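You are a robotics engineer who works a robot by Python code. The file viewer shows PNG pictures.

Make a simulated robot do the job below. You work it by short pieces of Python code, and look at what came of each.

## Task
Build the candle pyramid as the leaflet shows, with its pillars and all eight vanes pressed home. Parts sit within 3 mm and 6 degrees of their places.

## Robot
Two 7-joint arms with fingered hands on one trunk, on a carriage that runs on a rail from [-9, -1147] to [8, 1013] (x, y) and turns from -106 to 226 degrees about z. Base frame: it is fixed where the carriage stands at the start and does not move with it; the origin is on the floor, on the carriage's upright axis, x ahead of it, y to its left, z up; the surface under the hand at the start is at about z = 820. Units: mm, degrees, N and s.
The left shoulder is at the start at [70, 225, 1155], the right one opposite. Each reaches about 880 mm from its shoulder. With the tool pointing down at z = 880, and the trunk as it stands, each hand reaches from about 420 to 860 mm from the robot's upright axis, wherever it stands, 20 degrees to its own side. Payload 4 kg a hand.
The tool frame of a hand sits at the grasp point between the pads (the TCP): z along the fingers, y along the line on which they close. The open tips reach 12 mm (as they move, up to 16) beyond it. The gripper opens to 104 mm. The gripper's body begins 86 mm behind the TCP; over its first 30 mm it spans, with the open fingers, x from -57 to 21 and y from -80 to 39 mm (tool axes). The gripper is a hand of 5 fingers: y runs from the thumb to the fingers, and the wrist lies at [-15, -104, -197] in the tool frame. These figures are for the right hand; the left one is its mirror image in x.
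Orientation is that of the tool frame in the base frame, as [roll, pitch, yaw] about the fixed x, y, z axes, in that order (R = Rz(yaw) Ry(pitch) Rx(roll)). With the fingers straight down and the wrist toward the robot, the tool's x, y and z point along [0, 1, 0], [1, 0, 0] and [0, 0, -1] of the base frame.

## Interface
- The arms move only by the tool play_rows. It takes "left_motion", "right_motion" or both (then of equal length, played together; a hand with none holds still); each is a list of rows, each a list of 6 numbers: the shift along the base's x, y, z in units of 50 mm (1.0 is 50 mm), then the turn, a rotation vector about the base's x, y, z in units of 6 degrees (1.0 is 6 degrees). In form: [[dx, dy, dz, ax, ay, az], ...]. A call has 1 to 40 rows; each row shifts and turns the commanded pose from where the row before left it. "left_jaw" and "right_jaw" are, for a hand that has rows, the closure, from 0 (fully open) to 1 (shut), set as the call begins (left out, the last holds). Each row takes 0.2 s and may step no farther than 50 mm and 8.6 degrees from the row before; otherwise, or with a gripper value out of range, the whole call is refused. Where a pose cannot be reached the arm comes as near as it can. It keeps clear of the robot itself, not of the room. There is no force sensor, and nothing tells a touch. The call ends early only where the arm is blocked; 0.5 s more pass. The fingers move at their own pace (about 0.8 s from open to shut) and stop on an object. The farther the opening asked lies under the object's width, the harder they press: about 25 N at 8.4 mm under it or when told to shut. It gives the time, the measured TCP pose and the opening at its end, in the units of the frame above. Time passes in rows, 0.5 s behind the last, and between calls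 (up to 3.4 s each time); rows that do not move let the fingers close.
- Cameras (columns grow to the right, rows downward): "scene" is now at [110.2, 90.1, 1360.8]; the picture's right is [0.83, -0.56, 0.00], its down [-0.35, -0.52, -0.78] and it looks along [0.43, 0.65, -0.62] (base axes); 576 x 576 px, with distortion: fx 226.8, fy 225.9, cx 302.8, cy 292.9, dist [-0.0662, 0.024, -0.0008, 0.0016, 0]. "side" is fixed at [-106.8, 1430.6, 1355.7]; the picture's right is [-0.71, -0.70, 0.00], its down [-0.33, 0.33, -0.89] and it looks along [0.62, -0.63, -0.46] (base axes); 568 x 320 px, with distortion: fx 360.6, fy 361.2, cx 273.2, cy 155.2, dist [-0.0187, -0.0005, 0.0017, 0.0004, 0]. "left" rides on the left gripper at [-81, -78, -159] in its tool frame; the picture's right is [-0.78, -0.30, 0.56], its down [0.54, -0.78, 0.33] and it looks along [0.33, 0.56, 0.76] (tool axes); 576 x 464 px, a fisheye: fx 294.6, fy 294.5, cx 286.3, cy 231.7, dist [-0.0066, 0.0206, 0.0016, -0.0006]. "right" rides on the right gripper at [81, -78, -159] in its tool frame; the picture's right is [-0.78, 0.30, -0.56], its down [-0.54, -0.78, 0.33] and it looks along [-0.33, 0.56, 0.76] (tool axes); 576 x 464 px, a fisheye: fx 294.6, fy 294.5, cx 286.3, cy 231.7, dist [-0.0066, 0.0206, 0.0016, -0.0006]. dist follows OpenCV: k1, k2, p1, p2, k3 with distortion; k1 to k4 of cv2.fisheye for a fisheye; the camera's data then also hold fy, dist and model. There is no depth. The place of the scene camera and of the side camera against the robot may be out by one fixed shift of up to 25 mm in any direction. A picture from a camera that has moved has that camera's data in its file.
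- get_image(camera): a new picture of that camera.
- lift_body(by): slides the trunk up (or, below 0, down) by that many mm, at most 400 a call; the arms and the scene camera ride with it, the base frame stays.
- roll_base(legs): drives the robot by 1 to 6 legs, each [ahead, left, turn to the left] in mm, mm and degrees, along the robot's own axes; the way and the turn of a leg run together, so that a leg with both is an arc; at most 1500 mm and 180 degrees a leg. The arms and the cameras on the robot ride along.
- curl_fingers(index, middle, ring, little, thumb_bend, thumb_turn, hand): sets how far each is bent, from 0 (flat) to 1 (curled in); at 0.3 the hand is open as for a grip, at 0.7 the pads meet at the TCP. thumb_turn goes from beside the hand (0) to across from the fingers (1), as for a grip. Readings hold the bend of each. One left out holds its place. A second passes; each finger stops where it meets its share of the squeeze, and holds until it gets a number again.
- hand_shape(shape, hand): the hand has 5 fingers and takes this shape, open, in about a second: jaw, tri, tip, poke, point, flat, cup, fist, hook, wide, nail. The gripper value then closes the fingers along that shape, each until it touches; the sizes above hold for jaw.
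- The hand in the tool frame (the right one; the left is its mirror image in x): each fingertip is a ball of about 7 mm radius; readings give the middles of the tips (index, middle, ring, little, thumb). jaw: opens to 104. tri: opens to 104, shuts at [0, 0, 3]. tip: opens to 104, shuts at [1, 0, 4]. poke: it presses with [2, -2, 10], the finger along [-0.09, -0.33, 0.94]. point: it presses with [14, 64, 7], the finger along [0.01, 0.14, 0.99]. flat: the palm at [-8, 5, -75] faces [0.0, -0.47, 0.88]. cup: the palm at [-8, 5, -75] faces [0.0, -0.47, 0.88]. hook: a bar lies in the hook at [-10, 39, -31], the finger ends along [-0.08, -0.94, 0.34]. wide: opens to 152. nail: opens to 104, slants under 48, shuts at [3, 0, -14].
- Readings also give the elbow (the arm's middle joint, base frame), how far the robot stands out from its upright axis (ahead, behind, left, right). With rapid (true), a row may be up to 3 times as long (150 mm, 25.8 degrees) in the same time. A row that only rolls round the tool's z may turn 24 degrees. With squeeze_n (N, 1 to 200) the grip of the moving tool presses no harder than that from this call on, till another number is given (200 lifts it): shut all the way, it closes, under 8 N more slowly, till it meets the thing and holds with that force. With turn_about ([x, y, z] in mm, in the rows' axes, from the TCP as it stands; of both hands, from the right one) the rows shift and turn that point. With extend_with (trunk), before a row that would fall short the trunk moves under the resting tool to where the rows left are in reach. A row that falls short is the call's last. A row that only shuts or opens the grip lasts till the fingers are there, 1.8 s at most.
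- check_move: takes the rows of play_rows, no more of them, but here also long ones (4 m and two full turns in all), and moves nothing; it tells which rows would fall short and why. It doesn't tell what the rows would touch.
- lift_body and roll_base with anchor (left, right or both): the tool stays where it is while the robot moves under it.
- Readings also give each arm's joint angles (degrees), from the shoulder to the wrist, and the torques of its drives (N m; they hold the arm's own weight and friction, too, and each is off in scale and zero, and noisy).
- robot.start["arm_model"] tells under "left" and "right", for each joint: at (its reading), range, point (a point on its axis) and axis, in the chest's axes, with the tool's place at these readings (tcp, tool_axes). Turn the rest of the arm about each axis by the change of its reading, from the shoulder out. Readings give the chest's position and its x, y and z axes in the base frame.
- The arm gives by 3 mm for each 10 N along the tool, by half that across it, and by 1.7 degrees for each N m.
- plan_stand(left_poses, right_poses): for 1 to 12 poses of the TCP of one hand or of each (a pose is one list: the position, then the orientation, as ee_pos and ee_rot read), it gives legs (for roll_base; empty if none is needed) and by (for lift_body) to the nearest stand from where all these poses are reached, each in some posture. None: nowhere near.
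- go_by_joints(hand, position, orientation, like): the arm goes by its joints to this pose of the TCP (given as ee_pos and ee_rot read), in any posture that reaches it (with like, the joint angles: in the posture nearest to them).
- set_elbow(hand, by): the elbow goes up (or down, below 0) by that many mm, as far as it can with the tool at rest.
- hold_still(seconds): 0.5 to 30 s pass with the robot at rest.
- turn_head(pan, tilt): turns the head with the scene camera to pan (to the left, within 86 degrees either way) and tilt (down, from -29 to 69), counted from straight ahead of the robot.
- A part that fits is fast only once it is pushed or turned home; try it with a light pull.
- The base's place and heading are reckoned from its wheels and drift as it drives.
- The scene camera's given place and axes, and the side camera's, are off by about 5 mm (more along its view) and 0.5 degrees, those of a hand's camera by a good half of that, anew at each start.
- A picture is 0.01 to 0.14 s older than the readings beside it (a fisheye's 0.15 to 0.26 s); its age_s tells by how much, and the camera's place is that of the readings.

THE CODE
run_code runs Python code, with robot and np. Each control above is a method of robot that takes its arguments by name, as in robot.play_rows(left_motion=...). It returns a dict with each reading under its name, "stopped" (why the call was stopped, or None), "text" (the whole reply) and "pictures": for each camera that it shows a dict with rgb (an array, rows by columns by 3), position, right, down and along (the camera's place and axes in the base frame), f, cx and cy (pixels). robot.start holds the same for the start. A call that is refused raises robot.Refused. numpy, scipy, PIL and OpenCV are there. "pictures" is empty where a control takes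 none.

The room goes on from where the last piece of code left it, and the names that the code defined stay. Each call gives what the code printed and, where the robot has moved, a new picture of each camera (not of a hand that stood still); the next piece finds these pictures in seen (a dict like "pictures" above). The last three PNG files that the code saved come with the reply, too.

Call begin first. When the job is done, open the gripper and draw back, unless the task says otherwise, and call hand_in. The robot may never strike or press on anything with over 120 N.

Request:
begin()

```text
The code runs in /workdir/runs/start0.
time: 0.0
left_ee_pos: [229.2, 702.0, 1092.6]
left_ee_rot: [-179.9, 0.0, 90.0]
left_finger_gap: 103.6
left_shape: jaw
left_bend: [0.3, 0.3, 0.3, 0.3, 0.3, 0.97]
left_fingertips: [[-5.1, 58.2, 3.1], [11.0, 59.2, 3.9], [28.7, 59.9, 0.6], [43.6, 57.8, -19.1], [0.0, -59.4, 2.2]]
left_joint angles: [140.3, 33.6, 82.4, 85.0, 79.0, 91.1, 60.6]
left_joint torques: [7.75, -12.25, -4.72, -4.01, 0.64, 0.58, -0.06]
left_elbow: [239.5, 427.3, 1367.6]
right_ee_pos: [475.8, 78.9, 1147.0]
right_ee_rot: [180.0, -0.1, 90.0]
right_finger_gap: 103.7
right_shape: jaw
right_bend: [0.3, 0.3, 0.3, 0.3, 0.3, 0.97]
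right_fingertips: [[5.0, 57.9, 1.7], [-11.1, 59.1, 4.4], [-28.7, 59.1, -0.4], [-42.8, 57.0, -19.1], [-0.2, -58.5, 1.5]]
right_joint angles: [112.8, 7.8, -80.1, 99.2, -102.8, 99.8, -91.0]
right_joint torques: [15.6, 4.1, 7.91, -2.69, -0.73, 0.09, 0.19]
right_elbow: [382.9, -252.4, 1290.5]
trunk travel left (down, up): [-650.0, 290.0]
robot x, y, heading: [-0.6, -2.7, 0.3]
stands out: [552.0, 228.0, 1234.0, 1368.0]
chest position: [0.8, -0.3, 1155.2]
chest axes: [[1.0, 0.0, 0.0], [0.0, 1.0, 0.0], [0.0, 0.0, 1.0]]
head pan, tilt: [56.3, 38.5]
at 0 s; pictures: scene, right, left, side
```

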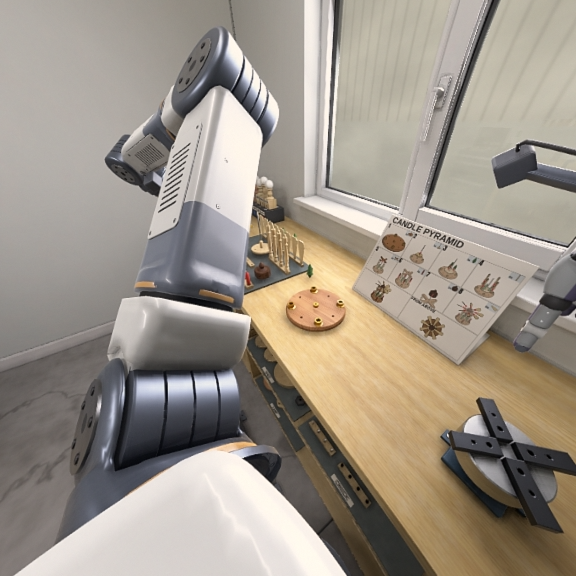

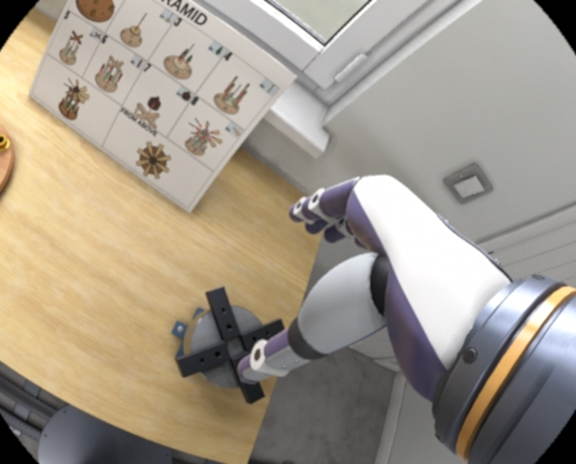

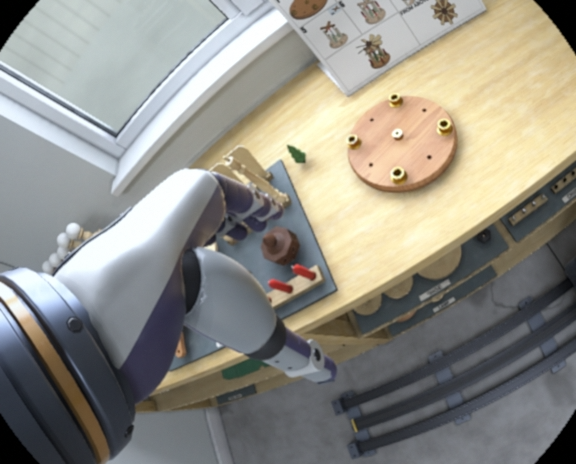

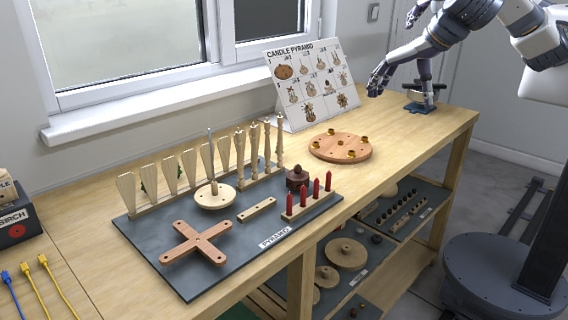

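```python
import os, json
from PIL import Image
print(os.listdir('.'))
s=robot.start
for k,v in s.items():
    if k not in('pictures','text'): print(k, v)
for k,v in s['pictures'].items():
    print(k,{a:(b if a!='rgb' else b.shape) for a,b in v.items()})
def up(im,box=None,s=3,name='a.png'):
    if isinstance(im,dict): im=im['rgb']
    I=Image.fromarray(np.asarray(im).astype(np.uint8))
    if box: I=I.crop(box)
    I=I.resize((int(I.width*s),int(I.height*s)),Image.BICUBIC); I.save(name)
up(s['pictures']['side'],(90,90,390,310),4,'a.png')
up(s['pictures']['right'],(20,0,310,220),4,'b.png')
```

```text
['now.json', '.link', '.new', '.mark', '.shown', 'printed.txt', 'pics']
stopped None
time 0.0
left_ee_pos [229.2, 702.0, 1092.6]
left_ee_rot [-179.9, 0.0, 90.0]
left_finger_gap 103.6
left_shape jaw
left_bend [0.3, 0.3, 0.3, 0.3, 0.3, 0.97]
left_fingertips [[-5.1, 58.2, 3.1], [11.0, 59.2, 3.9], [28.7, 59.9, 0.6], [43.6, 57.8, -19.1], [0.0, -59.4, 2.2]]
left_joint angles [140.3, 33.6, 82.4, 85.0, 79.0, 91.1, 60.6]
left_joint torques [7.75, -12.25, -4.72, -4.01, 0.64, 0.58, -0.06]
left_elbow [239.5, 427.3, 1367.6]
right_ee_pos [475.8, 78.9, 1147.0]
right_ee_rot [180.0, -0.1, 90.0]
right_finger_gap 103.7
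right_shape jaw
right_bend [0.3, 0.3, 0.3, 0.3, 0.3, 0.97]
right_fingertips [[5.0, 57.9, 1.7], [-11.1, 59.1, 4.4], [-28.7, 59.1, -0.4], [-42.8, 57.0, -19.1], [-0.2, -58.5, 1.5]]
right_joint angles [112.8, 7.8, -80.1, 99.2, -102.8, 99.8, -91.0]
right_joint torques [15.6, 4.1, 7.91, -2.69, -0.73, 0.09, 0.19]
right_elbow [382.9, -252.4, 1290.5]
trunk travel left (down, up) [-650.0, 290.0]
robot x, y, heading [-0.6, -2.7, 0.3]
stands out [552.0, 228.0, 1234.0, 1368.0]
chest position [0.8, -0.3, 1155.2]
chest axes [[1.0, 0.0, 0.0], [0.0, 1.0, 0.0], [0.0, 0.0, 1.0]]
head pan, tilt [56.3, 38.5]
arm_model {'left': {'at': [140.33, 33.56, 82.38, 84.98, 78.99, 91.1, 60.59], 'range': [[-66.0, 170.0], [-23.0, 147.0], [-147.0, 147.0], [2.0, 144.0], [-164.0, 164.0], [-115.0, 115.0], [-172.0, 172.0]], 'point': [[70.0, 155.0, 0.0], [70.0, 225.0, 0.0], [124.2, 281.4, 65.4], [241.8, 429.5, 211.3], [211.9, 528.2, 196.1], [124.1, 717.8, 135.2], [157.2, 717.8, 91.3]], 'axis': [[0.0, -1.0, 0.0], [-0.7697, 0.0, 0.6384], [-0.532, -0.5528, -0.6414], [-0.7161, -0.1105, 0.6892], [0.4036, -0.8711, 0.2797], [-0.6957, -0.4907, -0.5245], [-0.6019, -0.0003, 0.7986]], 'slides': [False, False, False, False, False, False, False], 'tcp': [228.5, 702.9, -62.0], 'tool_axes': [[0.0, 1.0, 0.0005], [1.0, 0.0, 0.0001], [0.0001, 0.0005, -1.0]]}, 'right': {'at': [112.8, 7.77, -80.13, 99.15, -102.79, 99.79, -90.95], 'range': [[-66.0, 170.0], [-23.0, 147.0], [-147.0, 147.0], [2.0, 144.0], [-164.0, 164.0], [-115.0, 115.0], [-172.0, 172.0]], 'point': [[70.0, -155.0, 0.0], [70.0, -225.0, 0.0], [163.1, -238.8, 39.2], [381.7, -251.4, 134.7], [390.7, -150.1, 157.9], [371.2, 64.3, 189.7], [404.2, 64.3, 145.7]], 'axis': [[0.0, -1.0, 0.0], [0.3875, 0.0, -0.9219], [0.9134, -0.1352, 0.384], [-0.4031, -0.1698, 0.8992], [-0.0897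, 0.9852, 0.1459], [-0.7989, 0.0163, -0.6013], [0.6014, 0.0004, -0.799]], 'slides': [False, False, False, False, False, False, False], 'tcp': [475.5, 79.4, -7.6], 'tool_axes': [[-0.0005, 1.0, 0.0002], [1.0, 0.0005, -0.0005], [-0.0005, 0.0002, -1.0]]}}
scene {'position': array([ 110.2,   90.1, 1360.8]), 'right': array([ 0.8319, -0.555 ,  0.    ]), 'down': array([-0.3452, -0.5174, -0.783 ]), 'along': array([ 0.4345,  0.6514, -0.622 ]), 'f': 226.8, 'cx': 302.8, 'cy': 292.9, 'fy': 225.9, 'dist': array([-0.0662,  0.024 , -0.0008,  0.0016,  0.    ]), 'model': 'radial', 'age_s': 0.037, 'rgb': (576, 576, 3)}
right {'position': array([ 395.8,  160. , 1306.6]), 'right': array([ 0.2994, -0.7752,  0.5563]), 'down': array([-0.7764, -0.5368, -0.3302]), 'along': array([ 0.5545, -0.3331, -0.7626]), 'f': 294.6, 'cx': 286.3, 'cy': 231.7, 'fy': 294.5, 'dist': array([-0.0066,  0.0206,  0.0016, -0.0006]), 'model': 'fisheye', 'age_s': 0.182, 'rgb': (464, 576, 3)}
left {'position': array([ 150.4,  622.6, 1253.2]), 'right': array([-0.296 , -0.7758, -0.5572]), 'down': array([-0.7773,  0.5347, -0.3315]), 'along': array([ 0.5552,  0.335 , -0.7613]), 'f': 294.6, 'cx': 286.3, 'cy': 231.7, 'fy': 294.5, 'dist': array([-0.0066,  0.0206,  0.0016, -0.0006]), 'model': 'fisheye', 'age_s': 0.171, 'rgb': (464, 576, 3)}
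side {'position': array([-106.8, 1430.6, 1355.7]), 'right': array([-0.71  , -0.7042,  0.    ]), 'down': array([-0.3267,  0.3294, -0.8859]), 'along': array([ 0.6239, -0.6289, -0.4639]), 'f': 360.6, 'cx': 273.2, 'cy': 155.2, 'fy': 361.2, 'dist': array([-0.0187, -0.0005,  0.0017,  0.0004,  0.    ]), 'model': 'radial', 'age_s': 0.11, 'rgb': (320, 568, 3)}
at 0 s; pictures: a.png, b.png
```

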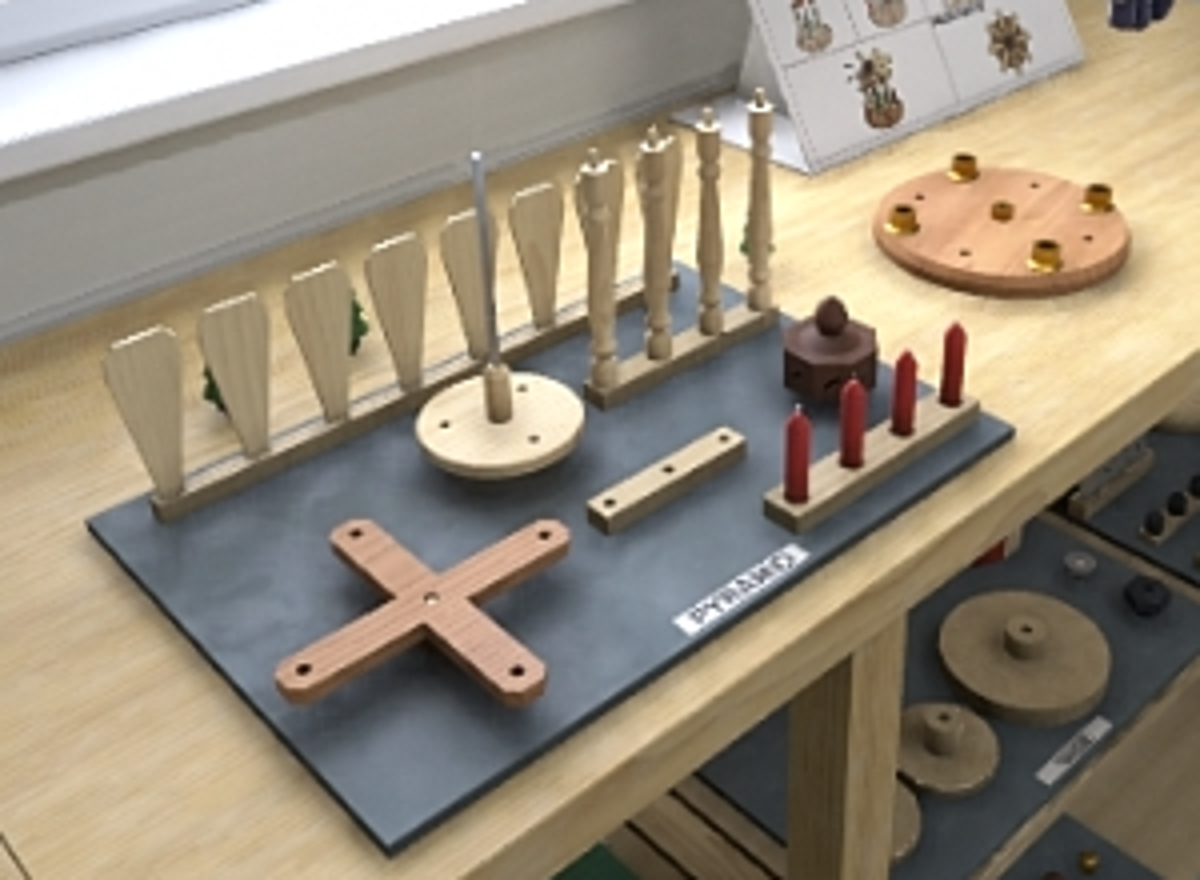

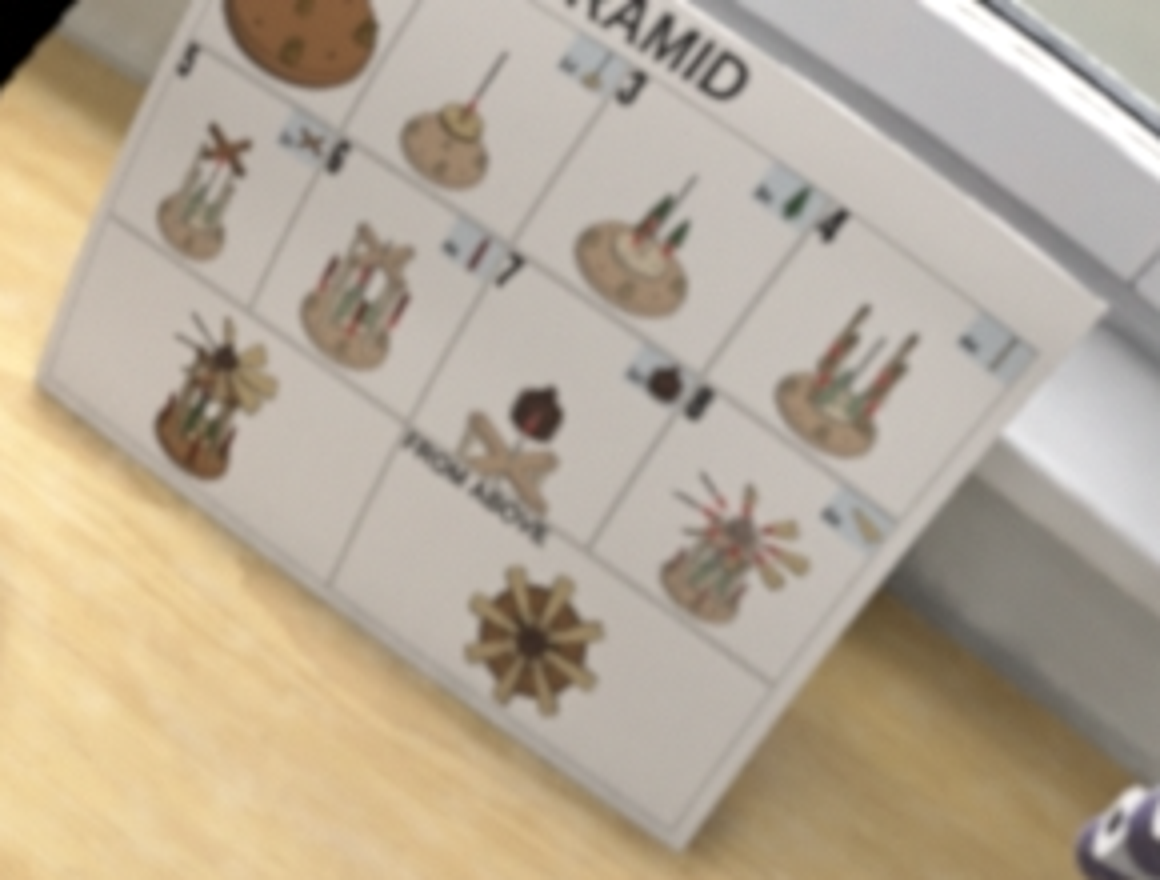

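```python
lib = r'''
import numpy as np, cv2, pickle, os, time
from PIL import Image, ImageDraw
from scipy.spatial.transform import Rotation as Rot
from scipy.optimize import least_squares
np.set_printoptions(precision=2,suppress=True,linewidth=160)
def A(*x): return np.array(x if len(x)>1 else x[0],float)
def unit(v): v=np.asarray(v,float); return v/np.linalg.norm(v)
def camR(c):
    R=np.array([c['right'],c['down'],c['along']],float)
    u,_,vt=np.linalg.svd(R); return u@vt
def camK(c): return np.array([[c['f'],0,c['cx']],[0,c.get('fy',c['f']),c['cy']],[0,0,1.]])
def proj(c,P):
    P=np.asarray(P,float); one=P.ndim==1; P=P.reshape(-1,3)
    q=(P-c['position'])@camR(c).T
    d=np.asarray(c['dist'],float)
    if c['model']=='fisheye':
        r=np.hypot(q[:,0],q[:,1])+1e-12; th=np.arctan2(r,q[:,2])
        td=th*(1+d[0]*th**2+d[1]*th**4+d[2]*th**6+d[3]*th**8)
        x=td*q[:,0]/r; y=td*q[:,1]/r
    else:
        a=q[:,0]/q[:,2]; b=q[:,1]/q[:,2]; r2=a*a+b*b
        k=1+d[0]*r2+d[1]*r2**2+d[4]*r2**3
        x=a*k+2*d[2]*a*b+d[3]*(r2+2*a*a); y=b*k+d[2]*(r2+2*b*b)+2*d[3]*a*b
    o=np.stack([c['f']*x+c['cx'],c['fy']*y+c['cy']],1)
    return o[0] if one else o
def ray(c,uv):
    uv=np.asarray(uv,float); one=uv.ndim==1; uv=uv.reshape(-1,2)
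    d=np.asarray(c['dist'],float)
    x=(uv[:,0]-c['cx'])/c['f']; y=(uv[:,1]-c['cy'])/c['fy']
    if c['model']=='fisheye':
        td=np.hypot(x,y)+1e-12; th=td.copy()
        for i in range(20): th=td/(1+d[0]*th**2+d[1]*th**4+d[2]*th**6+d[3]*th**8)
        q=np.stack([np.sin(th)*x/td,np.sin(th)*y/td,np.cos(th)],1)
    else:
        a,b=x.copy(),y.copy()
        for i in range(30):
            r2=a*a+b*b;k=1+d[0]*r2+d[1]*r2**2+d[4]*r2**3
            a,b=(x-2*d[2]*a*b-d[3]*(r2+2*a*a))/k,(y-d[2]*(r2+2*b*b)-2*d[3]*a*b)/k
        q=np.stack([a,b,np.ones_like(a)],1); q/=np.linalg.norm(q,axis=1)[:,None]
    o=q@camR(c)
    return o[0] if one else o
def onz(c,uv,z):
    r=ray(c,uv); p=np.asarray(c['position'])
    t=(z-p[2])/r[...,2]
    return p+r*np.asarray(t)[...,None]
def onplane(c,uv,p0,n):
    r=ray(c,uv); p=np.asarray(c['position']); t=((np.asarray(p0)-p)@n)/(r@n)
    return p+r*np.asarray(t)[...,None]
def tri(obs,pr=True):
    M=np.zeros((3,3));b=np.zeros(3)
    for c,uv in obs:
        r=ray(c,uv);Q=np.eye(3)-np.outer(r,r);M+=Q;b+=Q@c['position']
    P=np.linalg.solve(M,b)
    s=least_squares(lambda P:np.concatenate([proj(c,P)-uv for c,uv in obs]),P)
    if pr: print('tri',s.x,'res',s.fun)
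    return s.x
def up(im,box=None,s=3,name='a.png',grid=0,marks=None):
    if isinstance(im,dict): im=im['rgb']
    I=Image.fromarray(np.asarray(im).astype(np.uint8))
    if box is None: box=(0,0,I.width,I.height)
    box=tuple(int(b) for b in box)
    I=I.crop(box)
    I=I.resize((int(I.width*s),int(I.height*s)),Image.BICUBIC)
    D=ImageDraw.Draw(I)
    if grid:
        for x in range(-(-box[0]//grid)*grid,box[2],grid):
            X=(x-box[0]+.5)*s; D.line([(X,0),(X,8)],fill=(255,0,255)); D.text((X+2,8),str(x),fill=(255,0,255))
            for y in range(-(-box[1]//grid)*grid,box[3],grid):
                Y=(y-box[1]+.5)*s; D.ellipse([X-1,Y-1,X+1,Y+1],fill=(255,0,255))
        for y in range(-(-box[1]//grid)*grid,box[3],grid):
            Y=(y-box[1]+.5)*s; D.line([(0,Y),(8,Y)],fill=(255,0,255)); D.text((10,Y-5),str(y),fill=(255,0,255))
    if marks is not None:
        for m in np.asarray(marks).reshape(-1,2):
            X=(m[0]-box[0]+.5)*s;Y=(m[1]-box[1]+.5)*s
            D.ellipse([X-1.5,Y-1.5,X+1.5,Y+1.5],fill=(0,255,0))
    if name: I.save(name)
    return I
def virt(c,target,half,n=600,upv=(0,0,1)):
    """virtual pinhole view from camera c toward target; half = half width in mm at target"""
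    p=np.asarray(c['position'],float); al=unit(np.asarray(target)-p); dist=np.linalg.norm(np.asarray(target)-p)
    r=unit(np.cross(al,upv)); d=np.cross(al,r); f=n/2*dist/half
    v=dict(position=p,right=r,down=d,along=al,f=f,fy=f,cx=(n-1)/2,cy=(n-1)/2,dist=np.zeros(5),model='radial')
    u,w=np.meshgrid(np.arange(n),np.arange(n))
    P=p+al+((u.ravel()-v['cx'])/f)[:,None]*r+((w.ravel()-v['cy'])/f)[:,None]*d
    m=proj(c,P).reshape(n,n,2).astype(np.float32)
    v['rgb']=cv2.remap(np.asarray(c['rgb']).astype(np.uint8),m[...,0],m[...,1],cv2.INTER_CUBIC)
    return v
def ortho(c,cx,cy,z,half,n=600):
    """top view on plane z; picture up = +x, left = +y"""
    t=(np.arange(n)-(n-1)/2)*2*half/n
    U,W=np.meshgrid(t,t)
    P=np.stack([cx-W.ravel(),cy-U.ravel(),np.full(n*n,z)],1)
    m=proj(c,P).reshape(n,n,2).astype(np.float32)
    return cv2.remap(np.asarray(c['rgb']).astype(np.uint8),m[...,0],m[...,1],cv2.INTER_CUBIC)
def cat(ims,name='a.png',cols=None):
    ims=[Image.fromarray(i) if isinstance(i,np.ndarray) else i for i in ims]
    cols=cols or len(ims); w=max(i.width for i in ims); h=max(i.height for i in ims)
    rows=-(-len(ims)//cols); O=Image.new('RGB',(w*cols,h*rows))
    for k,i in enumerate(ims): O.paste(i,((k%cols)*w,(k//cols)*h))
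    O.save(name)
def E2R(e): return Rot.from_euler('xyz',e,degrees=True).as_matrix()
def R2E(R): return Rot.from_matrix(R).as_euler('xyz',degrees=True)
def RV(v): return Rot.from_rotvec(np.radians(np.asarray(v,float))).as_matrix()
def Rz(a): return RV([0,0,a])
def Ry(a): return RV([0,a,0])
def Rx(a): return RV([a,0,0])
def rv(R): return np.degrees(Rot.from_matrix(R).as_rotvec())
RD=np.array([[0,1,0],[1,0,0],[0,0,-1.]])
'''
open('lib.py','w').write(lib); exec(lib)
P0=robot.start['pictures']
print('plate', tri([(P0['scene'],(316,307)),(P0['left'],(398,133)),(P0['side'],(340.5,142.5))]))
for nm,uv in dict(c1=(112,220),c2=(187,303),c3=(343,197),c4=(260,155)).items(): print(nm,onz(P0['side'],uv,822))
for nm,uv in dict(lf1=(29,96),lf2=(190,212),edge=(120,425),edge2=(248,462),edge3=(322,236),jig=(235,350)).items(): print(nm,onz(P0['right'],uv,820))
print(onz(P0['left'],(297,160),820),onz(P0['left'],(337,290),820),onz(P0['left'],(282,160),820))
print(open('now.json').read()[:300]); print(os.listdir('pics'))
```

```text
tri [473.25 539.27 856.24] res [ 2.45 -3.06  1.15  1.53  0.11  0.02]
plate [473.25 539.27 856.24]
c1 [ 650.25 1213.45  822.  ]
c2 [ 319.18 1220.94  822.  ]
c3 [315.91 745.4  822.  ]
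c4 [641.82 735.76 822.  ]
lf1 [665.32 563.94 820.  ]
lf2 [661.37 143.03 820.  ]
edge [278.42  87.82 820.  ]
edge2 [ 285.93 -143.89  820.  ]
edge3 [ 798.9  -142.78  820.  ]
jig [475.49 -42.41 820.  ]
[607.04 729.92 820.  ] [311.88 765.96 820.  ] [636.63 760.63 820.  ]
{"scene": "pics/001_scene", "right": "pics/001_right", "left": "pics/001_left", "side": "pics/001_side"}
['001_scene.png', '001_right.png', '000_scene.png', '000_left.json', '001_right.json', '000_left.png', '000_scene.json', '001_side.png', '001_side.json', '000_right.png', '001_left.png', '001_left.json', '000_side.json', '001_scene.json', '000_right.json', '000_side.png']
at 0 s; pictures: none, as the robot has not moved
```

```python
lib2 = r'''
S={}
def upd(r):
    for k,v in r.items():
        if k not in('pictures','text'): S[k]=v
    if r.get('stopped'): print('STOPPED:',r['stopped'])
    return r
def pose(h): return A(S[h+'_ee_pos']),E2R(S[h+'_ee_rot'])
def st(h=None):
    for k in ([h] if h else ['left','right']):
        print(k,S[k+'_ee_pos'],S[k+'_ee_rot'],'gap',S[k+'_finger_gap'],'q',S[k+'_joint angles'],'elb',S[k+'_elbow'])
def mkrows(p0,R0,p1,R1,step=30,astep=6,n=None):
    d=np.asarray(p1,float)-p0; w=rv(R1@R0.T)
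    if n is None: n=max(1,int(np.ceil(max(np.linalg.norm(d)/step,np.linalg.norm(w)/astep)-1e-9)))
    return [list(map(float,np.r_[d/n/50,w/n/6]))]*n
def play(h,rows,jaw=None,**kw):
    r=None
    for i in range(0,len(rows),40):
        a={h+'_motion':rows[i:i+40]}
        if jaw is not None: a[h+'_jaw']=float(jaw)
        r=upd(robot.play_rows(**a,**kw))
        if r.get('stopped'): break
    return r
def path_rows(h,pts,step=30,astep=6):
    p,R=pose(h); rows=[]
    for q,Q in pts:
        q=p if q is None else np.asarray(q,float); Q=R if Q is None else Q
        rows+=mkrows(p,R,q,Q,step,astep); p,R=q,Q
    return rows
def go(h,p=None,R=None,step=30,astep=6,jaw=None,**kw):
    return play(h,path_rows(h,[(p,R)],step,astep),jaw,**kw)
def gop(h,pts,step=30,astep=6,jaw=None,**kw):
    return play(h,path_rows(h,pts,step,astep),jaw,**kw)
def rel(h,d,w=(0,0,0),step=30,astep=6,jaw=None,**kw):
    return play(h,mkrows(np.zeros(3),np.eye(3),d,RV(w),step,astep),jaw,**kw)
def chk(h,pts):
    rows=path_rows(h,pts,200,30)
    r=robot.check_move(**{h+'_motion':rows}); print(r['text'] if isinstance(r,dict) else r); return r
def grip(h,jaw,sq=None,n=1):
    kw={} if sq is None else dict(squeeze_n=sq)
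    return play(h,[[0]*6]*n,jaw,**kw)
PIC=[]
def snap(cam):
    r=upd(robot.get_image(camera=cam)); c=r['pictures'][cam]
    c['cam']=cam; c['S']=dict(S); PIC.append(c); c['id']=len(PIC)-1
    return c
CAMT={'right':A(81,-78,-159),'left':A(-81,-78,-159)}
CAMZ={'right':unit(A(-.33,.56,.76)),'left':unit(A(.33,.56,.76))}
'''
open('lib2.py','w').write(lib2); exec(lib2)
upd(robot.start)
r=robot.get_image(camera='right'); print(r.keys()); print(r['text'][:1500])
for h in('left','right'):
    p,R=pose(h); c=P0[h]; print(h,R.T@(c['position']-p)); print(np.round(camR(c)@R,4).tolist())
# right hand: camera toward the leaflet
R=Rz(30)@Ry(-28)@RD
print(R@CAMZ['right'], R@CAMT['right'])
chk('right',[(A(560,200,1090),R)])
```

```text
dict_keys(['stopped', 'text', 'taken', 'pictures'])
taken
left [ -79.4   -79.08 -160.46]
[[-0.7758, -0.295, 0.5577], [0.5347, -0.7767, 0.3329], [0.335, 0.5565, 0.7603]]
right [  81.38  -80.   -159.46]
[[-0.7742, 0.2994, -0.5576], [-0.5374, -0.7764, 0.3292], [-0.3344, 0.5545, 0.762]]
[ 0.9   0.14 -0.41] [-164.79   -1.61  103.77]
every row is in reach
right fingertips at the last pose, as now bent (base frame): [[602.0, 232.0, 1115.0], [612.0, 218.0, 1115.0], [619.0, 202.0, 1118.0], [617.0, 184.0, 1134.0], [515.0, 175.0, 1061.0]]
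at 0 s; pictures: scene, side
```

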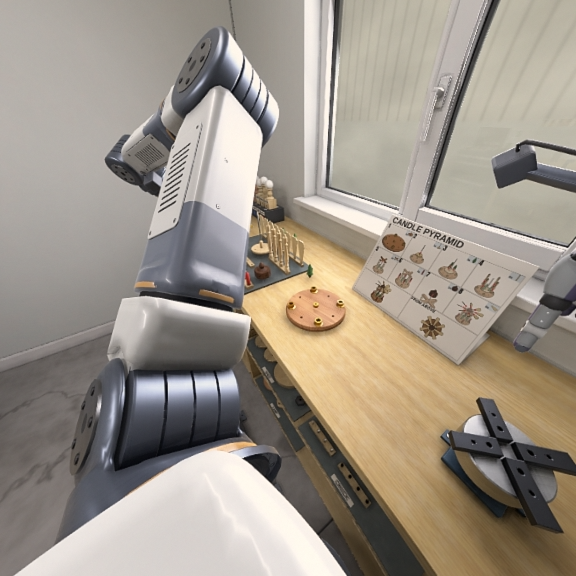

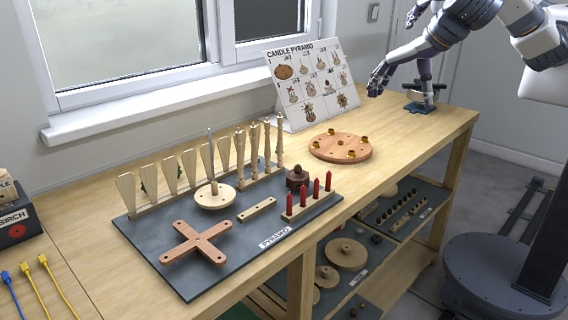

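```python
tr=tri([(P0['scene'],(540,268)),(P0['right'],(296,76)),(P0['side'],(337,38))])
br=tri([(P0['scene'],(458,365)),(P0['right'],(190,212)),(P0['side'],(361,106))])
bl=tri([(P0['scene'],(352,288)),(P0['right'],(29,96)),(P0['side'],(292,133))])
for nm,uv in dict(shaft=(209,128),pil=(279.5,113),van=(125,173)).items():
    r=ray(P0['side'],uv); print(nm,r)
chk('left',[(A(420,400,1180),RD)])
chk('right',[(A(450,-150,1180),RD)])
```

```text
tri [ 794.85  141.79 1093.35] res [-0.36  1.32  0.51 -0.95  0.52  0.11]
tri [651.9  143.58 835.36] res [ 0.2   0.04 -0.29  0.45 -0.94 -0.63]
tri [660.06 558.45 830.87] res [ 1.96  0.46 -0.8  -1.03  1.    1.5 ]
shaft [ 0.76 -0.52 -0.39]
pil [ 0.65 -0.68 -0.36]
van [ 0.83 -0.3  -0.47]
every row is in reach
left fingertips at the last pose, as now bent (base frame): [[477.0, 395.0, 1177.0], [478.0, 412.0, 1176.0], [479.0, 429.0, 1180.0], [476.0, 444.0, 1199.0], [360.0, 401.0, 1178.0]]
every row is in reach
right fingertips at the last pose, as now bent (base frame): [[508.0, -144.0, 1177.0], [509.0, -161.0, 1176.0], [509.0, -178.0, 1180.0], [507.0, -193.0, 1199.0], [391.0, -150.0, 1178.0]]
at 0 s; pictures: scene, side
```

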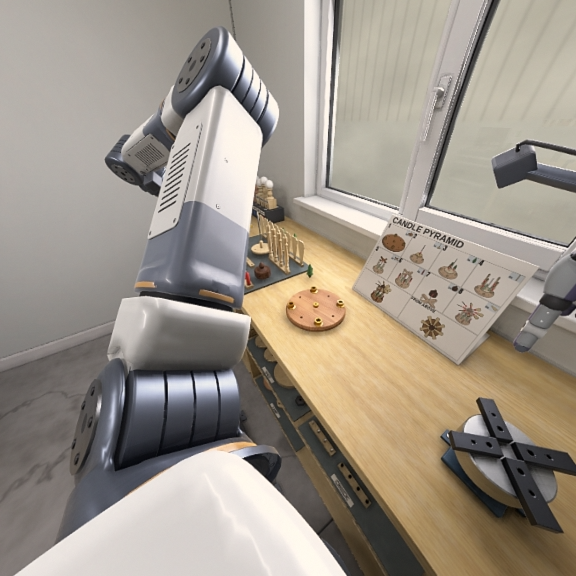

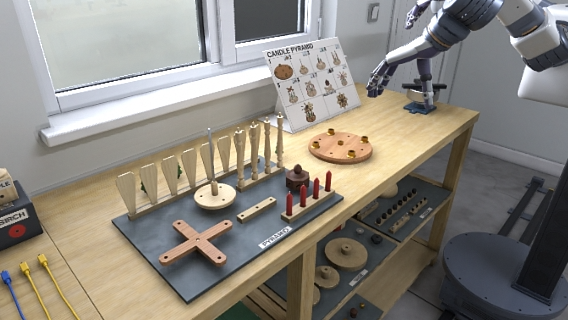

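```python
go('left',A(400,400,1200),RD,step=40)
go('right',A(450,-200,1180),RD,step=40)
r=upd(robot.roll_base(legs=[[0,600,0]])); print(r['text'])
r=upd(robot.turn_head(pan=0,tilt=42))
```

```text
time: 9.6
left_ee_pos: [404.0, 1001.7, 1199.0]
left_ee_rot: [179.9, 0.0, 90.2]
left_finger_gap: 103.5
left_shape: jaw
left_bend: [0.3, 0.3, 0.3, 0.3, 0.3, 0.97]
left_fingertips: [[-5.1, 58.2, 3.1], [11.0, 59.2, 3.9], [28.7, 59.9, 0.6], [43.6, 57.8, -19.1], [0.0, -59.4, 2.2]]
left_joint angles: [169.5, -15.8, 124.2, 116.1, 56.8, 58.5, 102.0]
left_joint torques: [8.27, -1.72, -2.23, -6.02, 0.58, -0.06, -0.04]
left_elbow: [145.6, 747.7, 1475.4]
right_ee_pos: [456.1, 397.5, 1178.9]
right_ee_rot: [-180.0, 0.1, 90.1]
right_finger_gap: 103.7
right_shape: jaw
right_bend: [0.3, 0.3, 0.3, 0.3, 0.3, 0.97]
right_fingertips: [[5.0, 57.9, 1.7], [-11.1, 59.1, 4.4], [-28.7, 59.1, -0.4], [-42.8, 57.0, -19.1], [-0.2, -58.5, 1.5]]
right_joint angles: [116.1, 56.0, -74.9, 122.2, -91.9, 98.3, -114.8]
right_joint torques: [11.5, -1.19, 6.86, -3.4, -0.64, -0.24, 0.21]
right_elbow: [255.9, 103.5, 1251.0]
trunk travel left (down, up): [-649.0, 291.0]
robot x, y, heading: [4.0, 600.4, -0.3]
stands out: [526.0, 228.0, 636.0, 1967.0]
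chest position: [4.6, 597.1, 1155.2]
chest axes: [[1.0, 0.003, 0.0], [-0.003, 1.0, 0.0005], [0.0, -0.0005, 1.0]]
head pan, tilt: [56.3, 38.5]
at 11 s; pictures: scene, right, left, side
```

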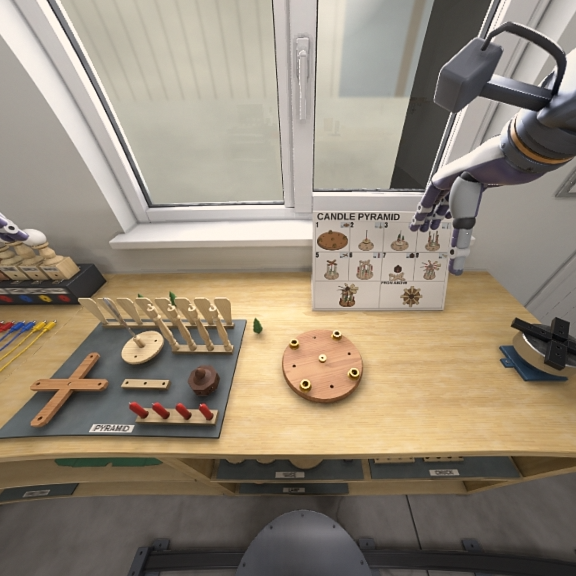

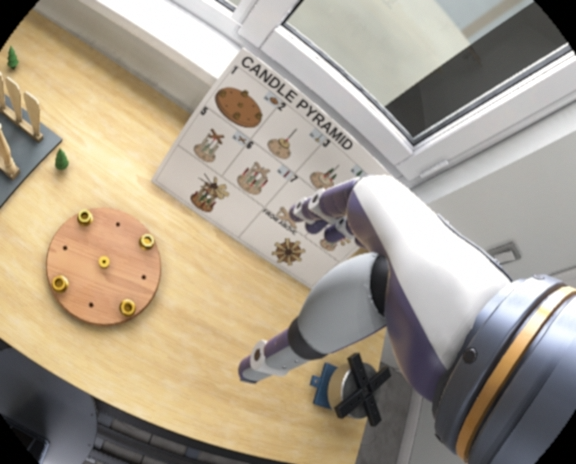

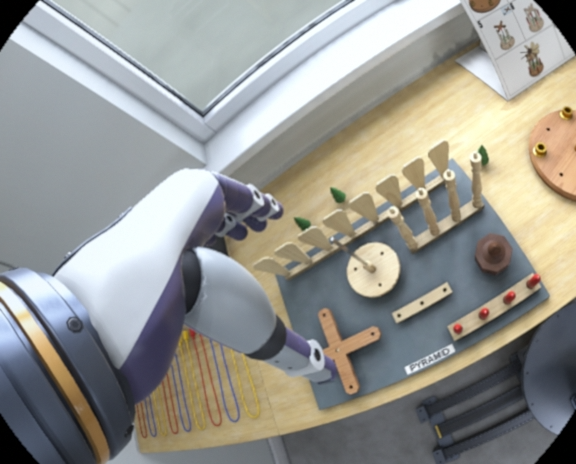

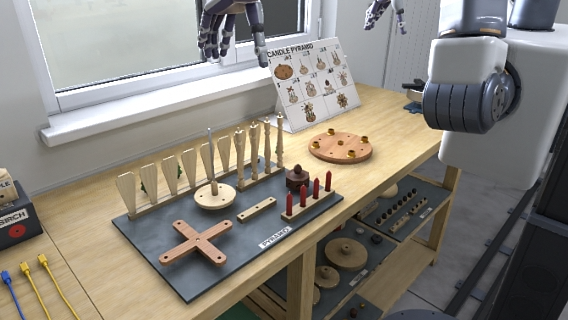

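```python
nL=unit(A(-263,0,140)); L0=A(656,353,833); uL=unit(A(140,0,263))
def leaf(c,y0,y1,s0,s1,k=3):
    ys=np.arange(y1,y0,-1/k); ss=np.arange(s1,s0,-1/k)
    Y,Sx=np.meshgrid(ys,ss)
    P=A(656,0,833)+Y.ravel()[:,None]*A(0,1,0)+Sx.ravel()[:,None]*uL
    m=proj(c,P).reshape(*Y.shape,2).astype(np.float32)
    return cv2.remap(np.asarray(c['rgb']).astype(np.uint8),m[...,0],m[...,1],cv2.INTER_CUBIC)
R=Rz(-15)@Ry(-10)@RD
camp=A(535,450,1160)
p=camp-R@CAMT['right']; print(p,(camp-L0)@nL,(p-L0)@nL, R@CAMZ['right'])
chk('right',[(p,R)])
```

```text
[ 614.9   344.73 1016.96] 260.46408462105745 122.71899641026462 [ 0.57 -0.5  -0.65]
every row is in reach
right fingertips at the last pose, as now bent (base frame): [[671.0, 336.0, 1025.0], [668.0, 319.0, 1024.0], [663.0, 303.0, 1028.0], [654.0, 290.0, 1046.0], [558.0, 360.0, 1005.0]]
at 11 s; pictures: scene, side
```

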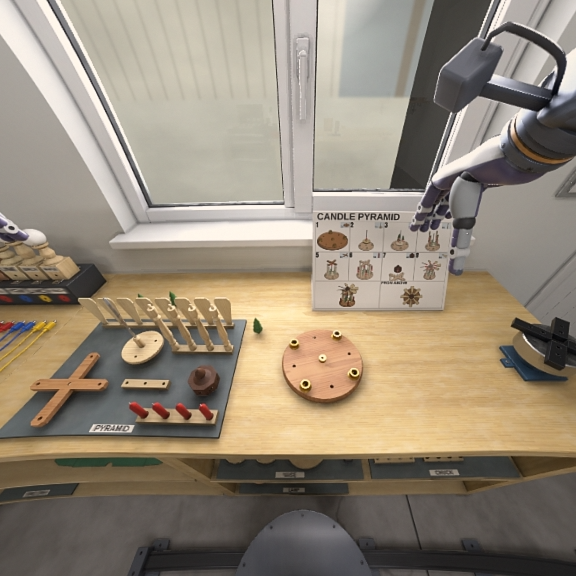

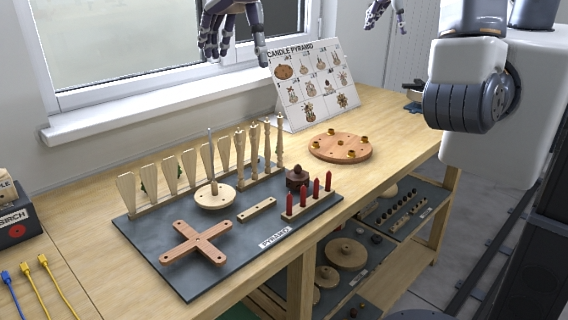

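```python
R=Rz(-15)@Ry(-10)@RD
go('right',A(620,350,1000),R)
c1=snap('right')
go('right',A(620,150,1000),R)
c2=snap('right')
Image.fromarray(leaf(c1,340,570,0,310,4)).save('a.png')
Image.fromarray(leaf(c2,135,365,0,310,4)).save('b.png')
st()
```

```text
left [404.0, 1004.0, 1199.5] [179.9, 0.0, 90.2] gap 103.5 q [169.4, -15.7, 124.3, 116.4, 57.0, 58.2, 101.7] elb [146.4, 746.2, 1480.2]
right [615.7, 149.0, 997.5] [170.0, 0.0, 75.1] gap 103.6 q [92.1, 75.3, -89.5, 100.4, -122.7, 58.0, -130.6] elb [180.9, 50.2, 1162.5]
at 15 s; pictures: scene, right, side, a.png, b.png
```

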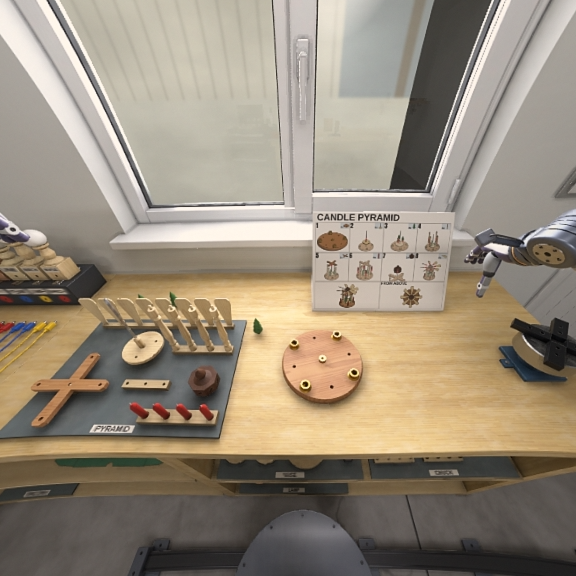

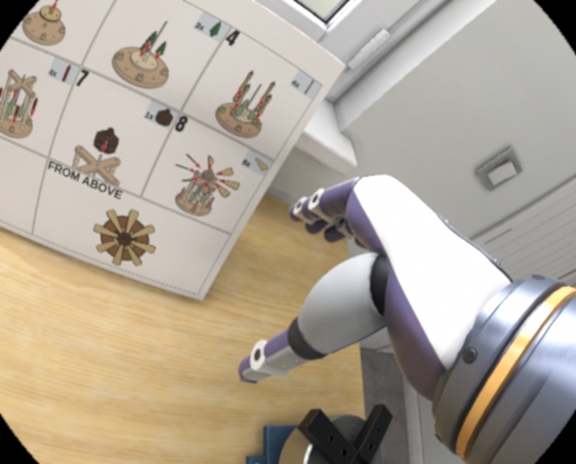

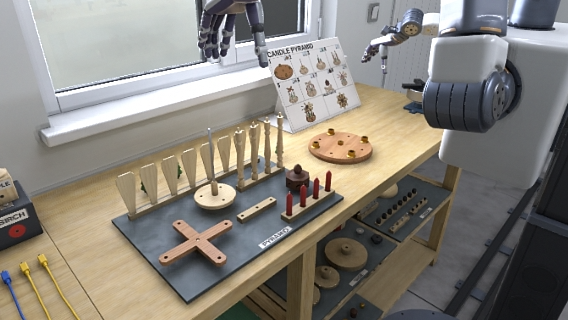

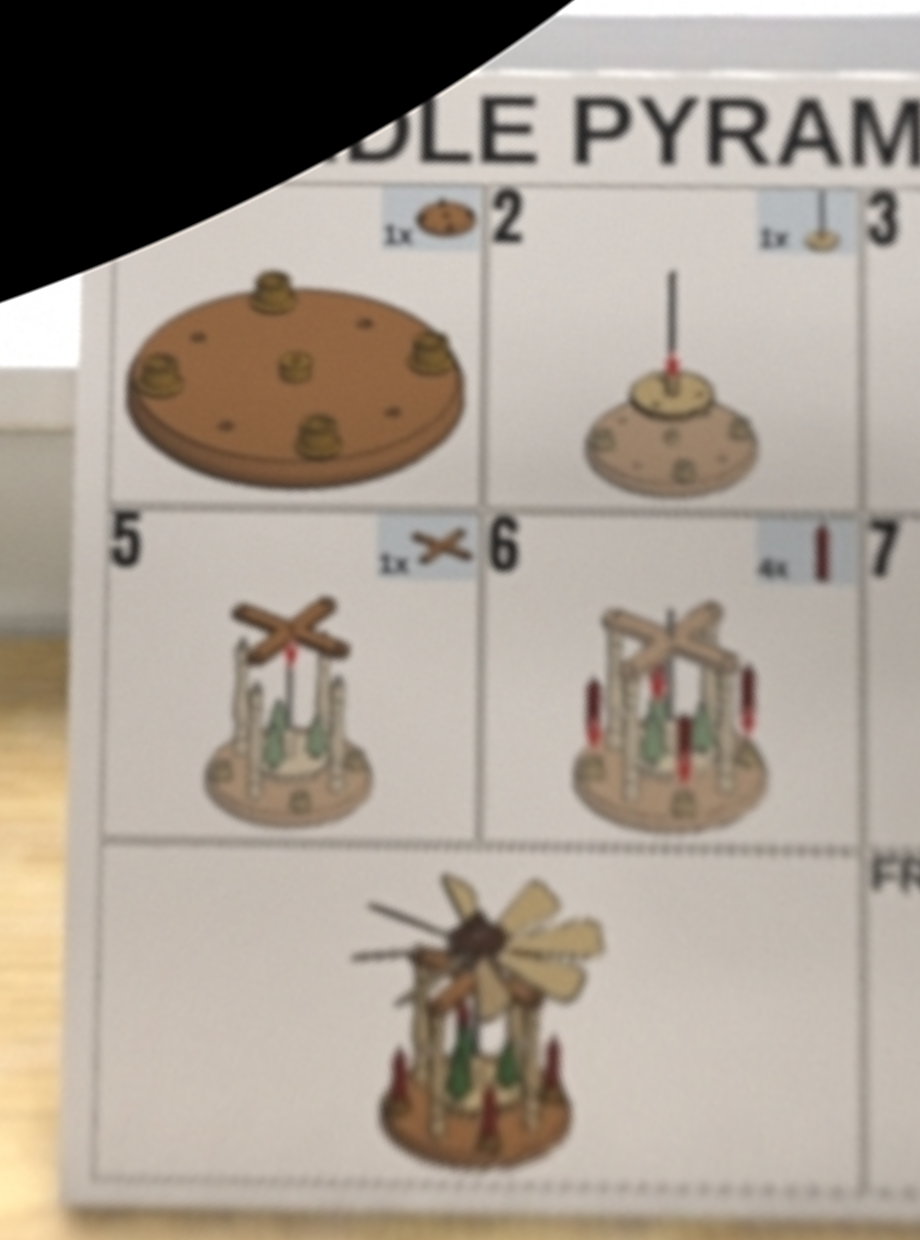

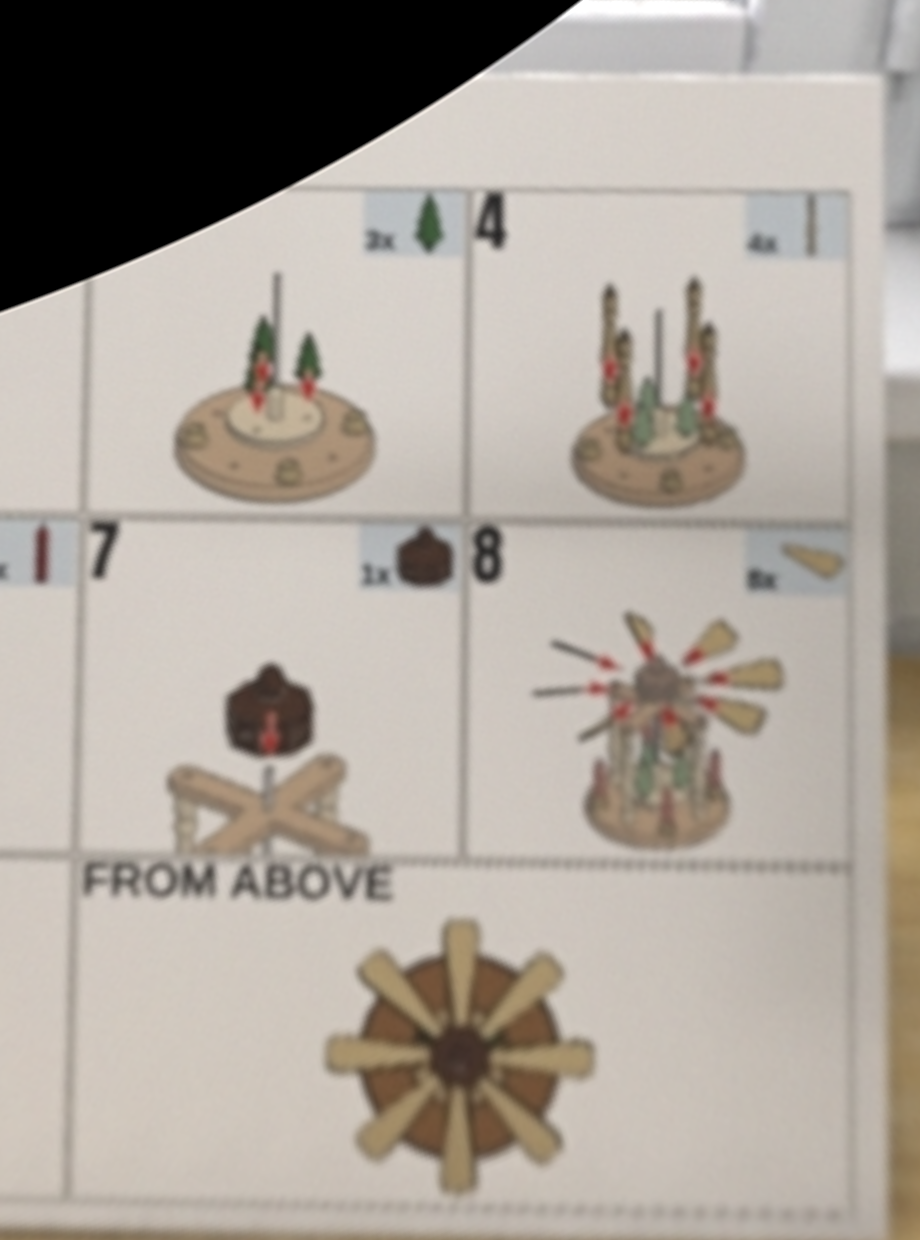

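```python
def info(c):
    h=c['cam']; p=A(c['S'][h+'_ee_pos']); R=E2R(c['S'][h+'_ee_rot'])
    print(c['id'],'tcp',p,c['S'][h+'_ee_rot'],'camT',R.T@(c['position']-p),'rot',rv((camR(c)@R).T@(camR(P0[h])@E2R(robot.start[h+'_ee_rot']))), 'chest',c['S']['chest position'],c['S']['robot x, y, heading'])
info(c1);info(c2)
r=upd(robot.hold_still(seconds=1)); c=snap('right'); info(c)
r=upd(robot.hold_still(seconds=1)); c=snap('right'); info(c)
go('right',A(520,350,1020),RD); c=snap('right'); info(c)
go('right',A(500,420,940),RD); c=snap('right'); info(c)
r=upd(robot.hold_still(seconds=1)); c=snap('right'); info(c)
print(r['text'])
up(c,None,2,'a.png')
```

```text
0 tcp [ 621.3  351.5 1001.4] [170.1, 0.0, 75.0] camT [  80.18  -80.04 -158.32] rot [-0.12  0.18 -0.09] chest [3.4, 598.0, 1150.5] [4.0, 600.4, -0.3]
1 tcp [615.7 149.  997.5] [170.0, 0.0, 75.1] camT [  79.9   -79.43 -160.63] rot [-0.06  0.18  0.08] chest [4.4, 599.6, 1156.1] [4.0, 600.4, -0.3]
2 tcp [615.8 149.4 997.4] [170.0, 0.0, 75.1] camT [  79.88  -79.52 -160.65] rot [-0.08  0.16  0.09] chest [4.3, 599.4, 1156.1] [4.0, 600.4, -0.3]
3 tcp [615.8 149.4 997.4] [170.0, 0.0, 75.1] camT [  79.88  -79.52 -160.65] rot [-0.08  0.16  0.09] chest [4.3, 599.4, 1156.1] [4.0, 600.4, -0.3]
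4 tcp [ 521.1  350.3 1022.9] [179.7, -0.2, 89.9] camT [  80.71  -78.51 -158.03] rot [-0.15  0.05  0.11] chest [5.6, 600.2, 1152.3] [4.0, 600.4, -0.3]
5 tcp [501.3 420.1 940.4] [-179.8, -0.1, 89.7] camT [  80.06  -80.48 -159.28] rot [-0.05  0.19  0.02] chest [4.2, 599.4, 1158.0] [4.0, 600.4, -0.3]
6 tcp [501.3 419.9 940.9] [-179.8, -0.2, 89.7] camT [  80.24  -80.47 -159.14] rot [-0.06  0.12 -0.01] chest [4.1, 599.4, 1158.0] [4.0, 600.4, -0.3]
time: 21.8
left_ee_pos: [404.0, 1003.9, 1199.7]
left_ee_rot: [179.9, 0.0, 90.2]
left_finger_gap: 103.5
left_shape: jaw
left_bend: [0.3, 0.3, 0.3, 0.3, 0.3, 0.97]
left_fingertips: [[-5.1, 58.2, 3.1], [11.0, 59.2, 3.9], [28.7, 59.9, 0.6], [43.6, 57.8, -19.1], [0.0, -59.4, 2.2]]
left_joint angles: [169.4, -15.6, 124.4, 116.6, 57.1, 58.0, 101.5]
left_joint torques: [8.31, -1.92, -2.07, -6.1, 0.61, -0.01, 0.03]
left_elbow: [147.4, 749.1, 1482.1]
right_ee_pos: [501.3, 419.9, 940.9]
right_ee_rot: [-179.8, -0.2, 89.7]
right_finger_gap: 103.6
right_shape: jaw
right_bend: [0.3, 0.3, 0.3, 0.3, 0.3, 0.97]
right_fingertips: [[5.0, 57.9, 1.7], [-11.1, 59.1, 4.4], [-28.7, 59.1, -0.4], [-42.8, 57.0, -19.1], [-0.2, -58.5, 1.5]]
right_joint angles: [89.9, 55.6, -93.8, 128.3, -128.4, 77.4, -101.8]
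right_joint torques: [13.27, 2.28, 8.08, -0.05, -0.68, -0.04, 0.2]
right_elbow: [285.4, 103.4, 1156.8]
trunk travel left (down, up): [-649.0, 291.0]
robot x, y, heading: [4.0, 600.4, -0.3]
stands out: [572.0, 228.0, 635.0, 1967.0]
chest position: [4.1, 599.4, 1158.0]
chest axes: [[1.0, 0.0031, 0.0], [-0.0031, 1.0, 0.0], [0.0, 0.0, 1.0]]
head pan, tilt: [0.0, 42.1]
at 22 s; pictures: scene, right, side, a.png
```

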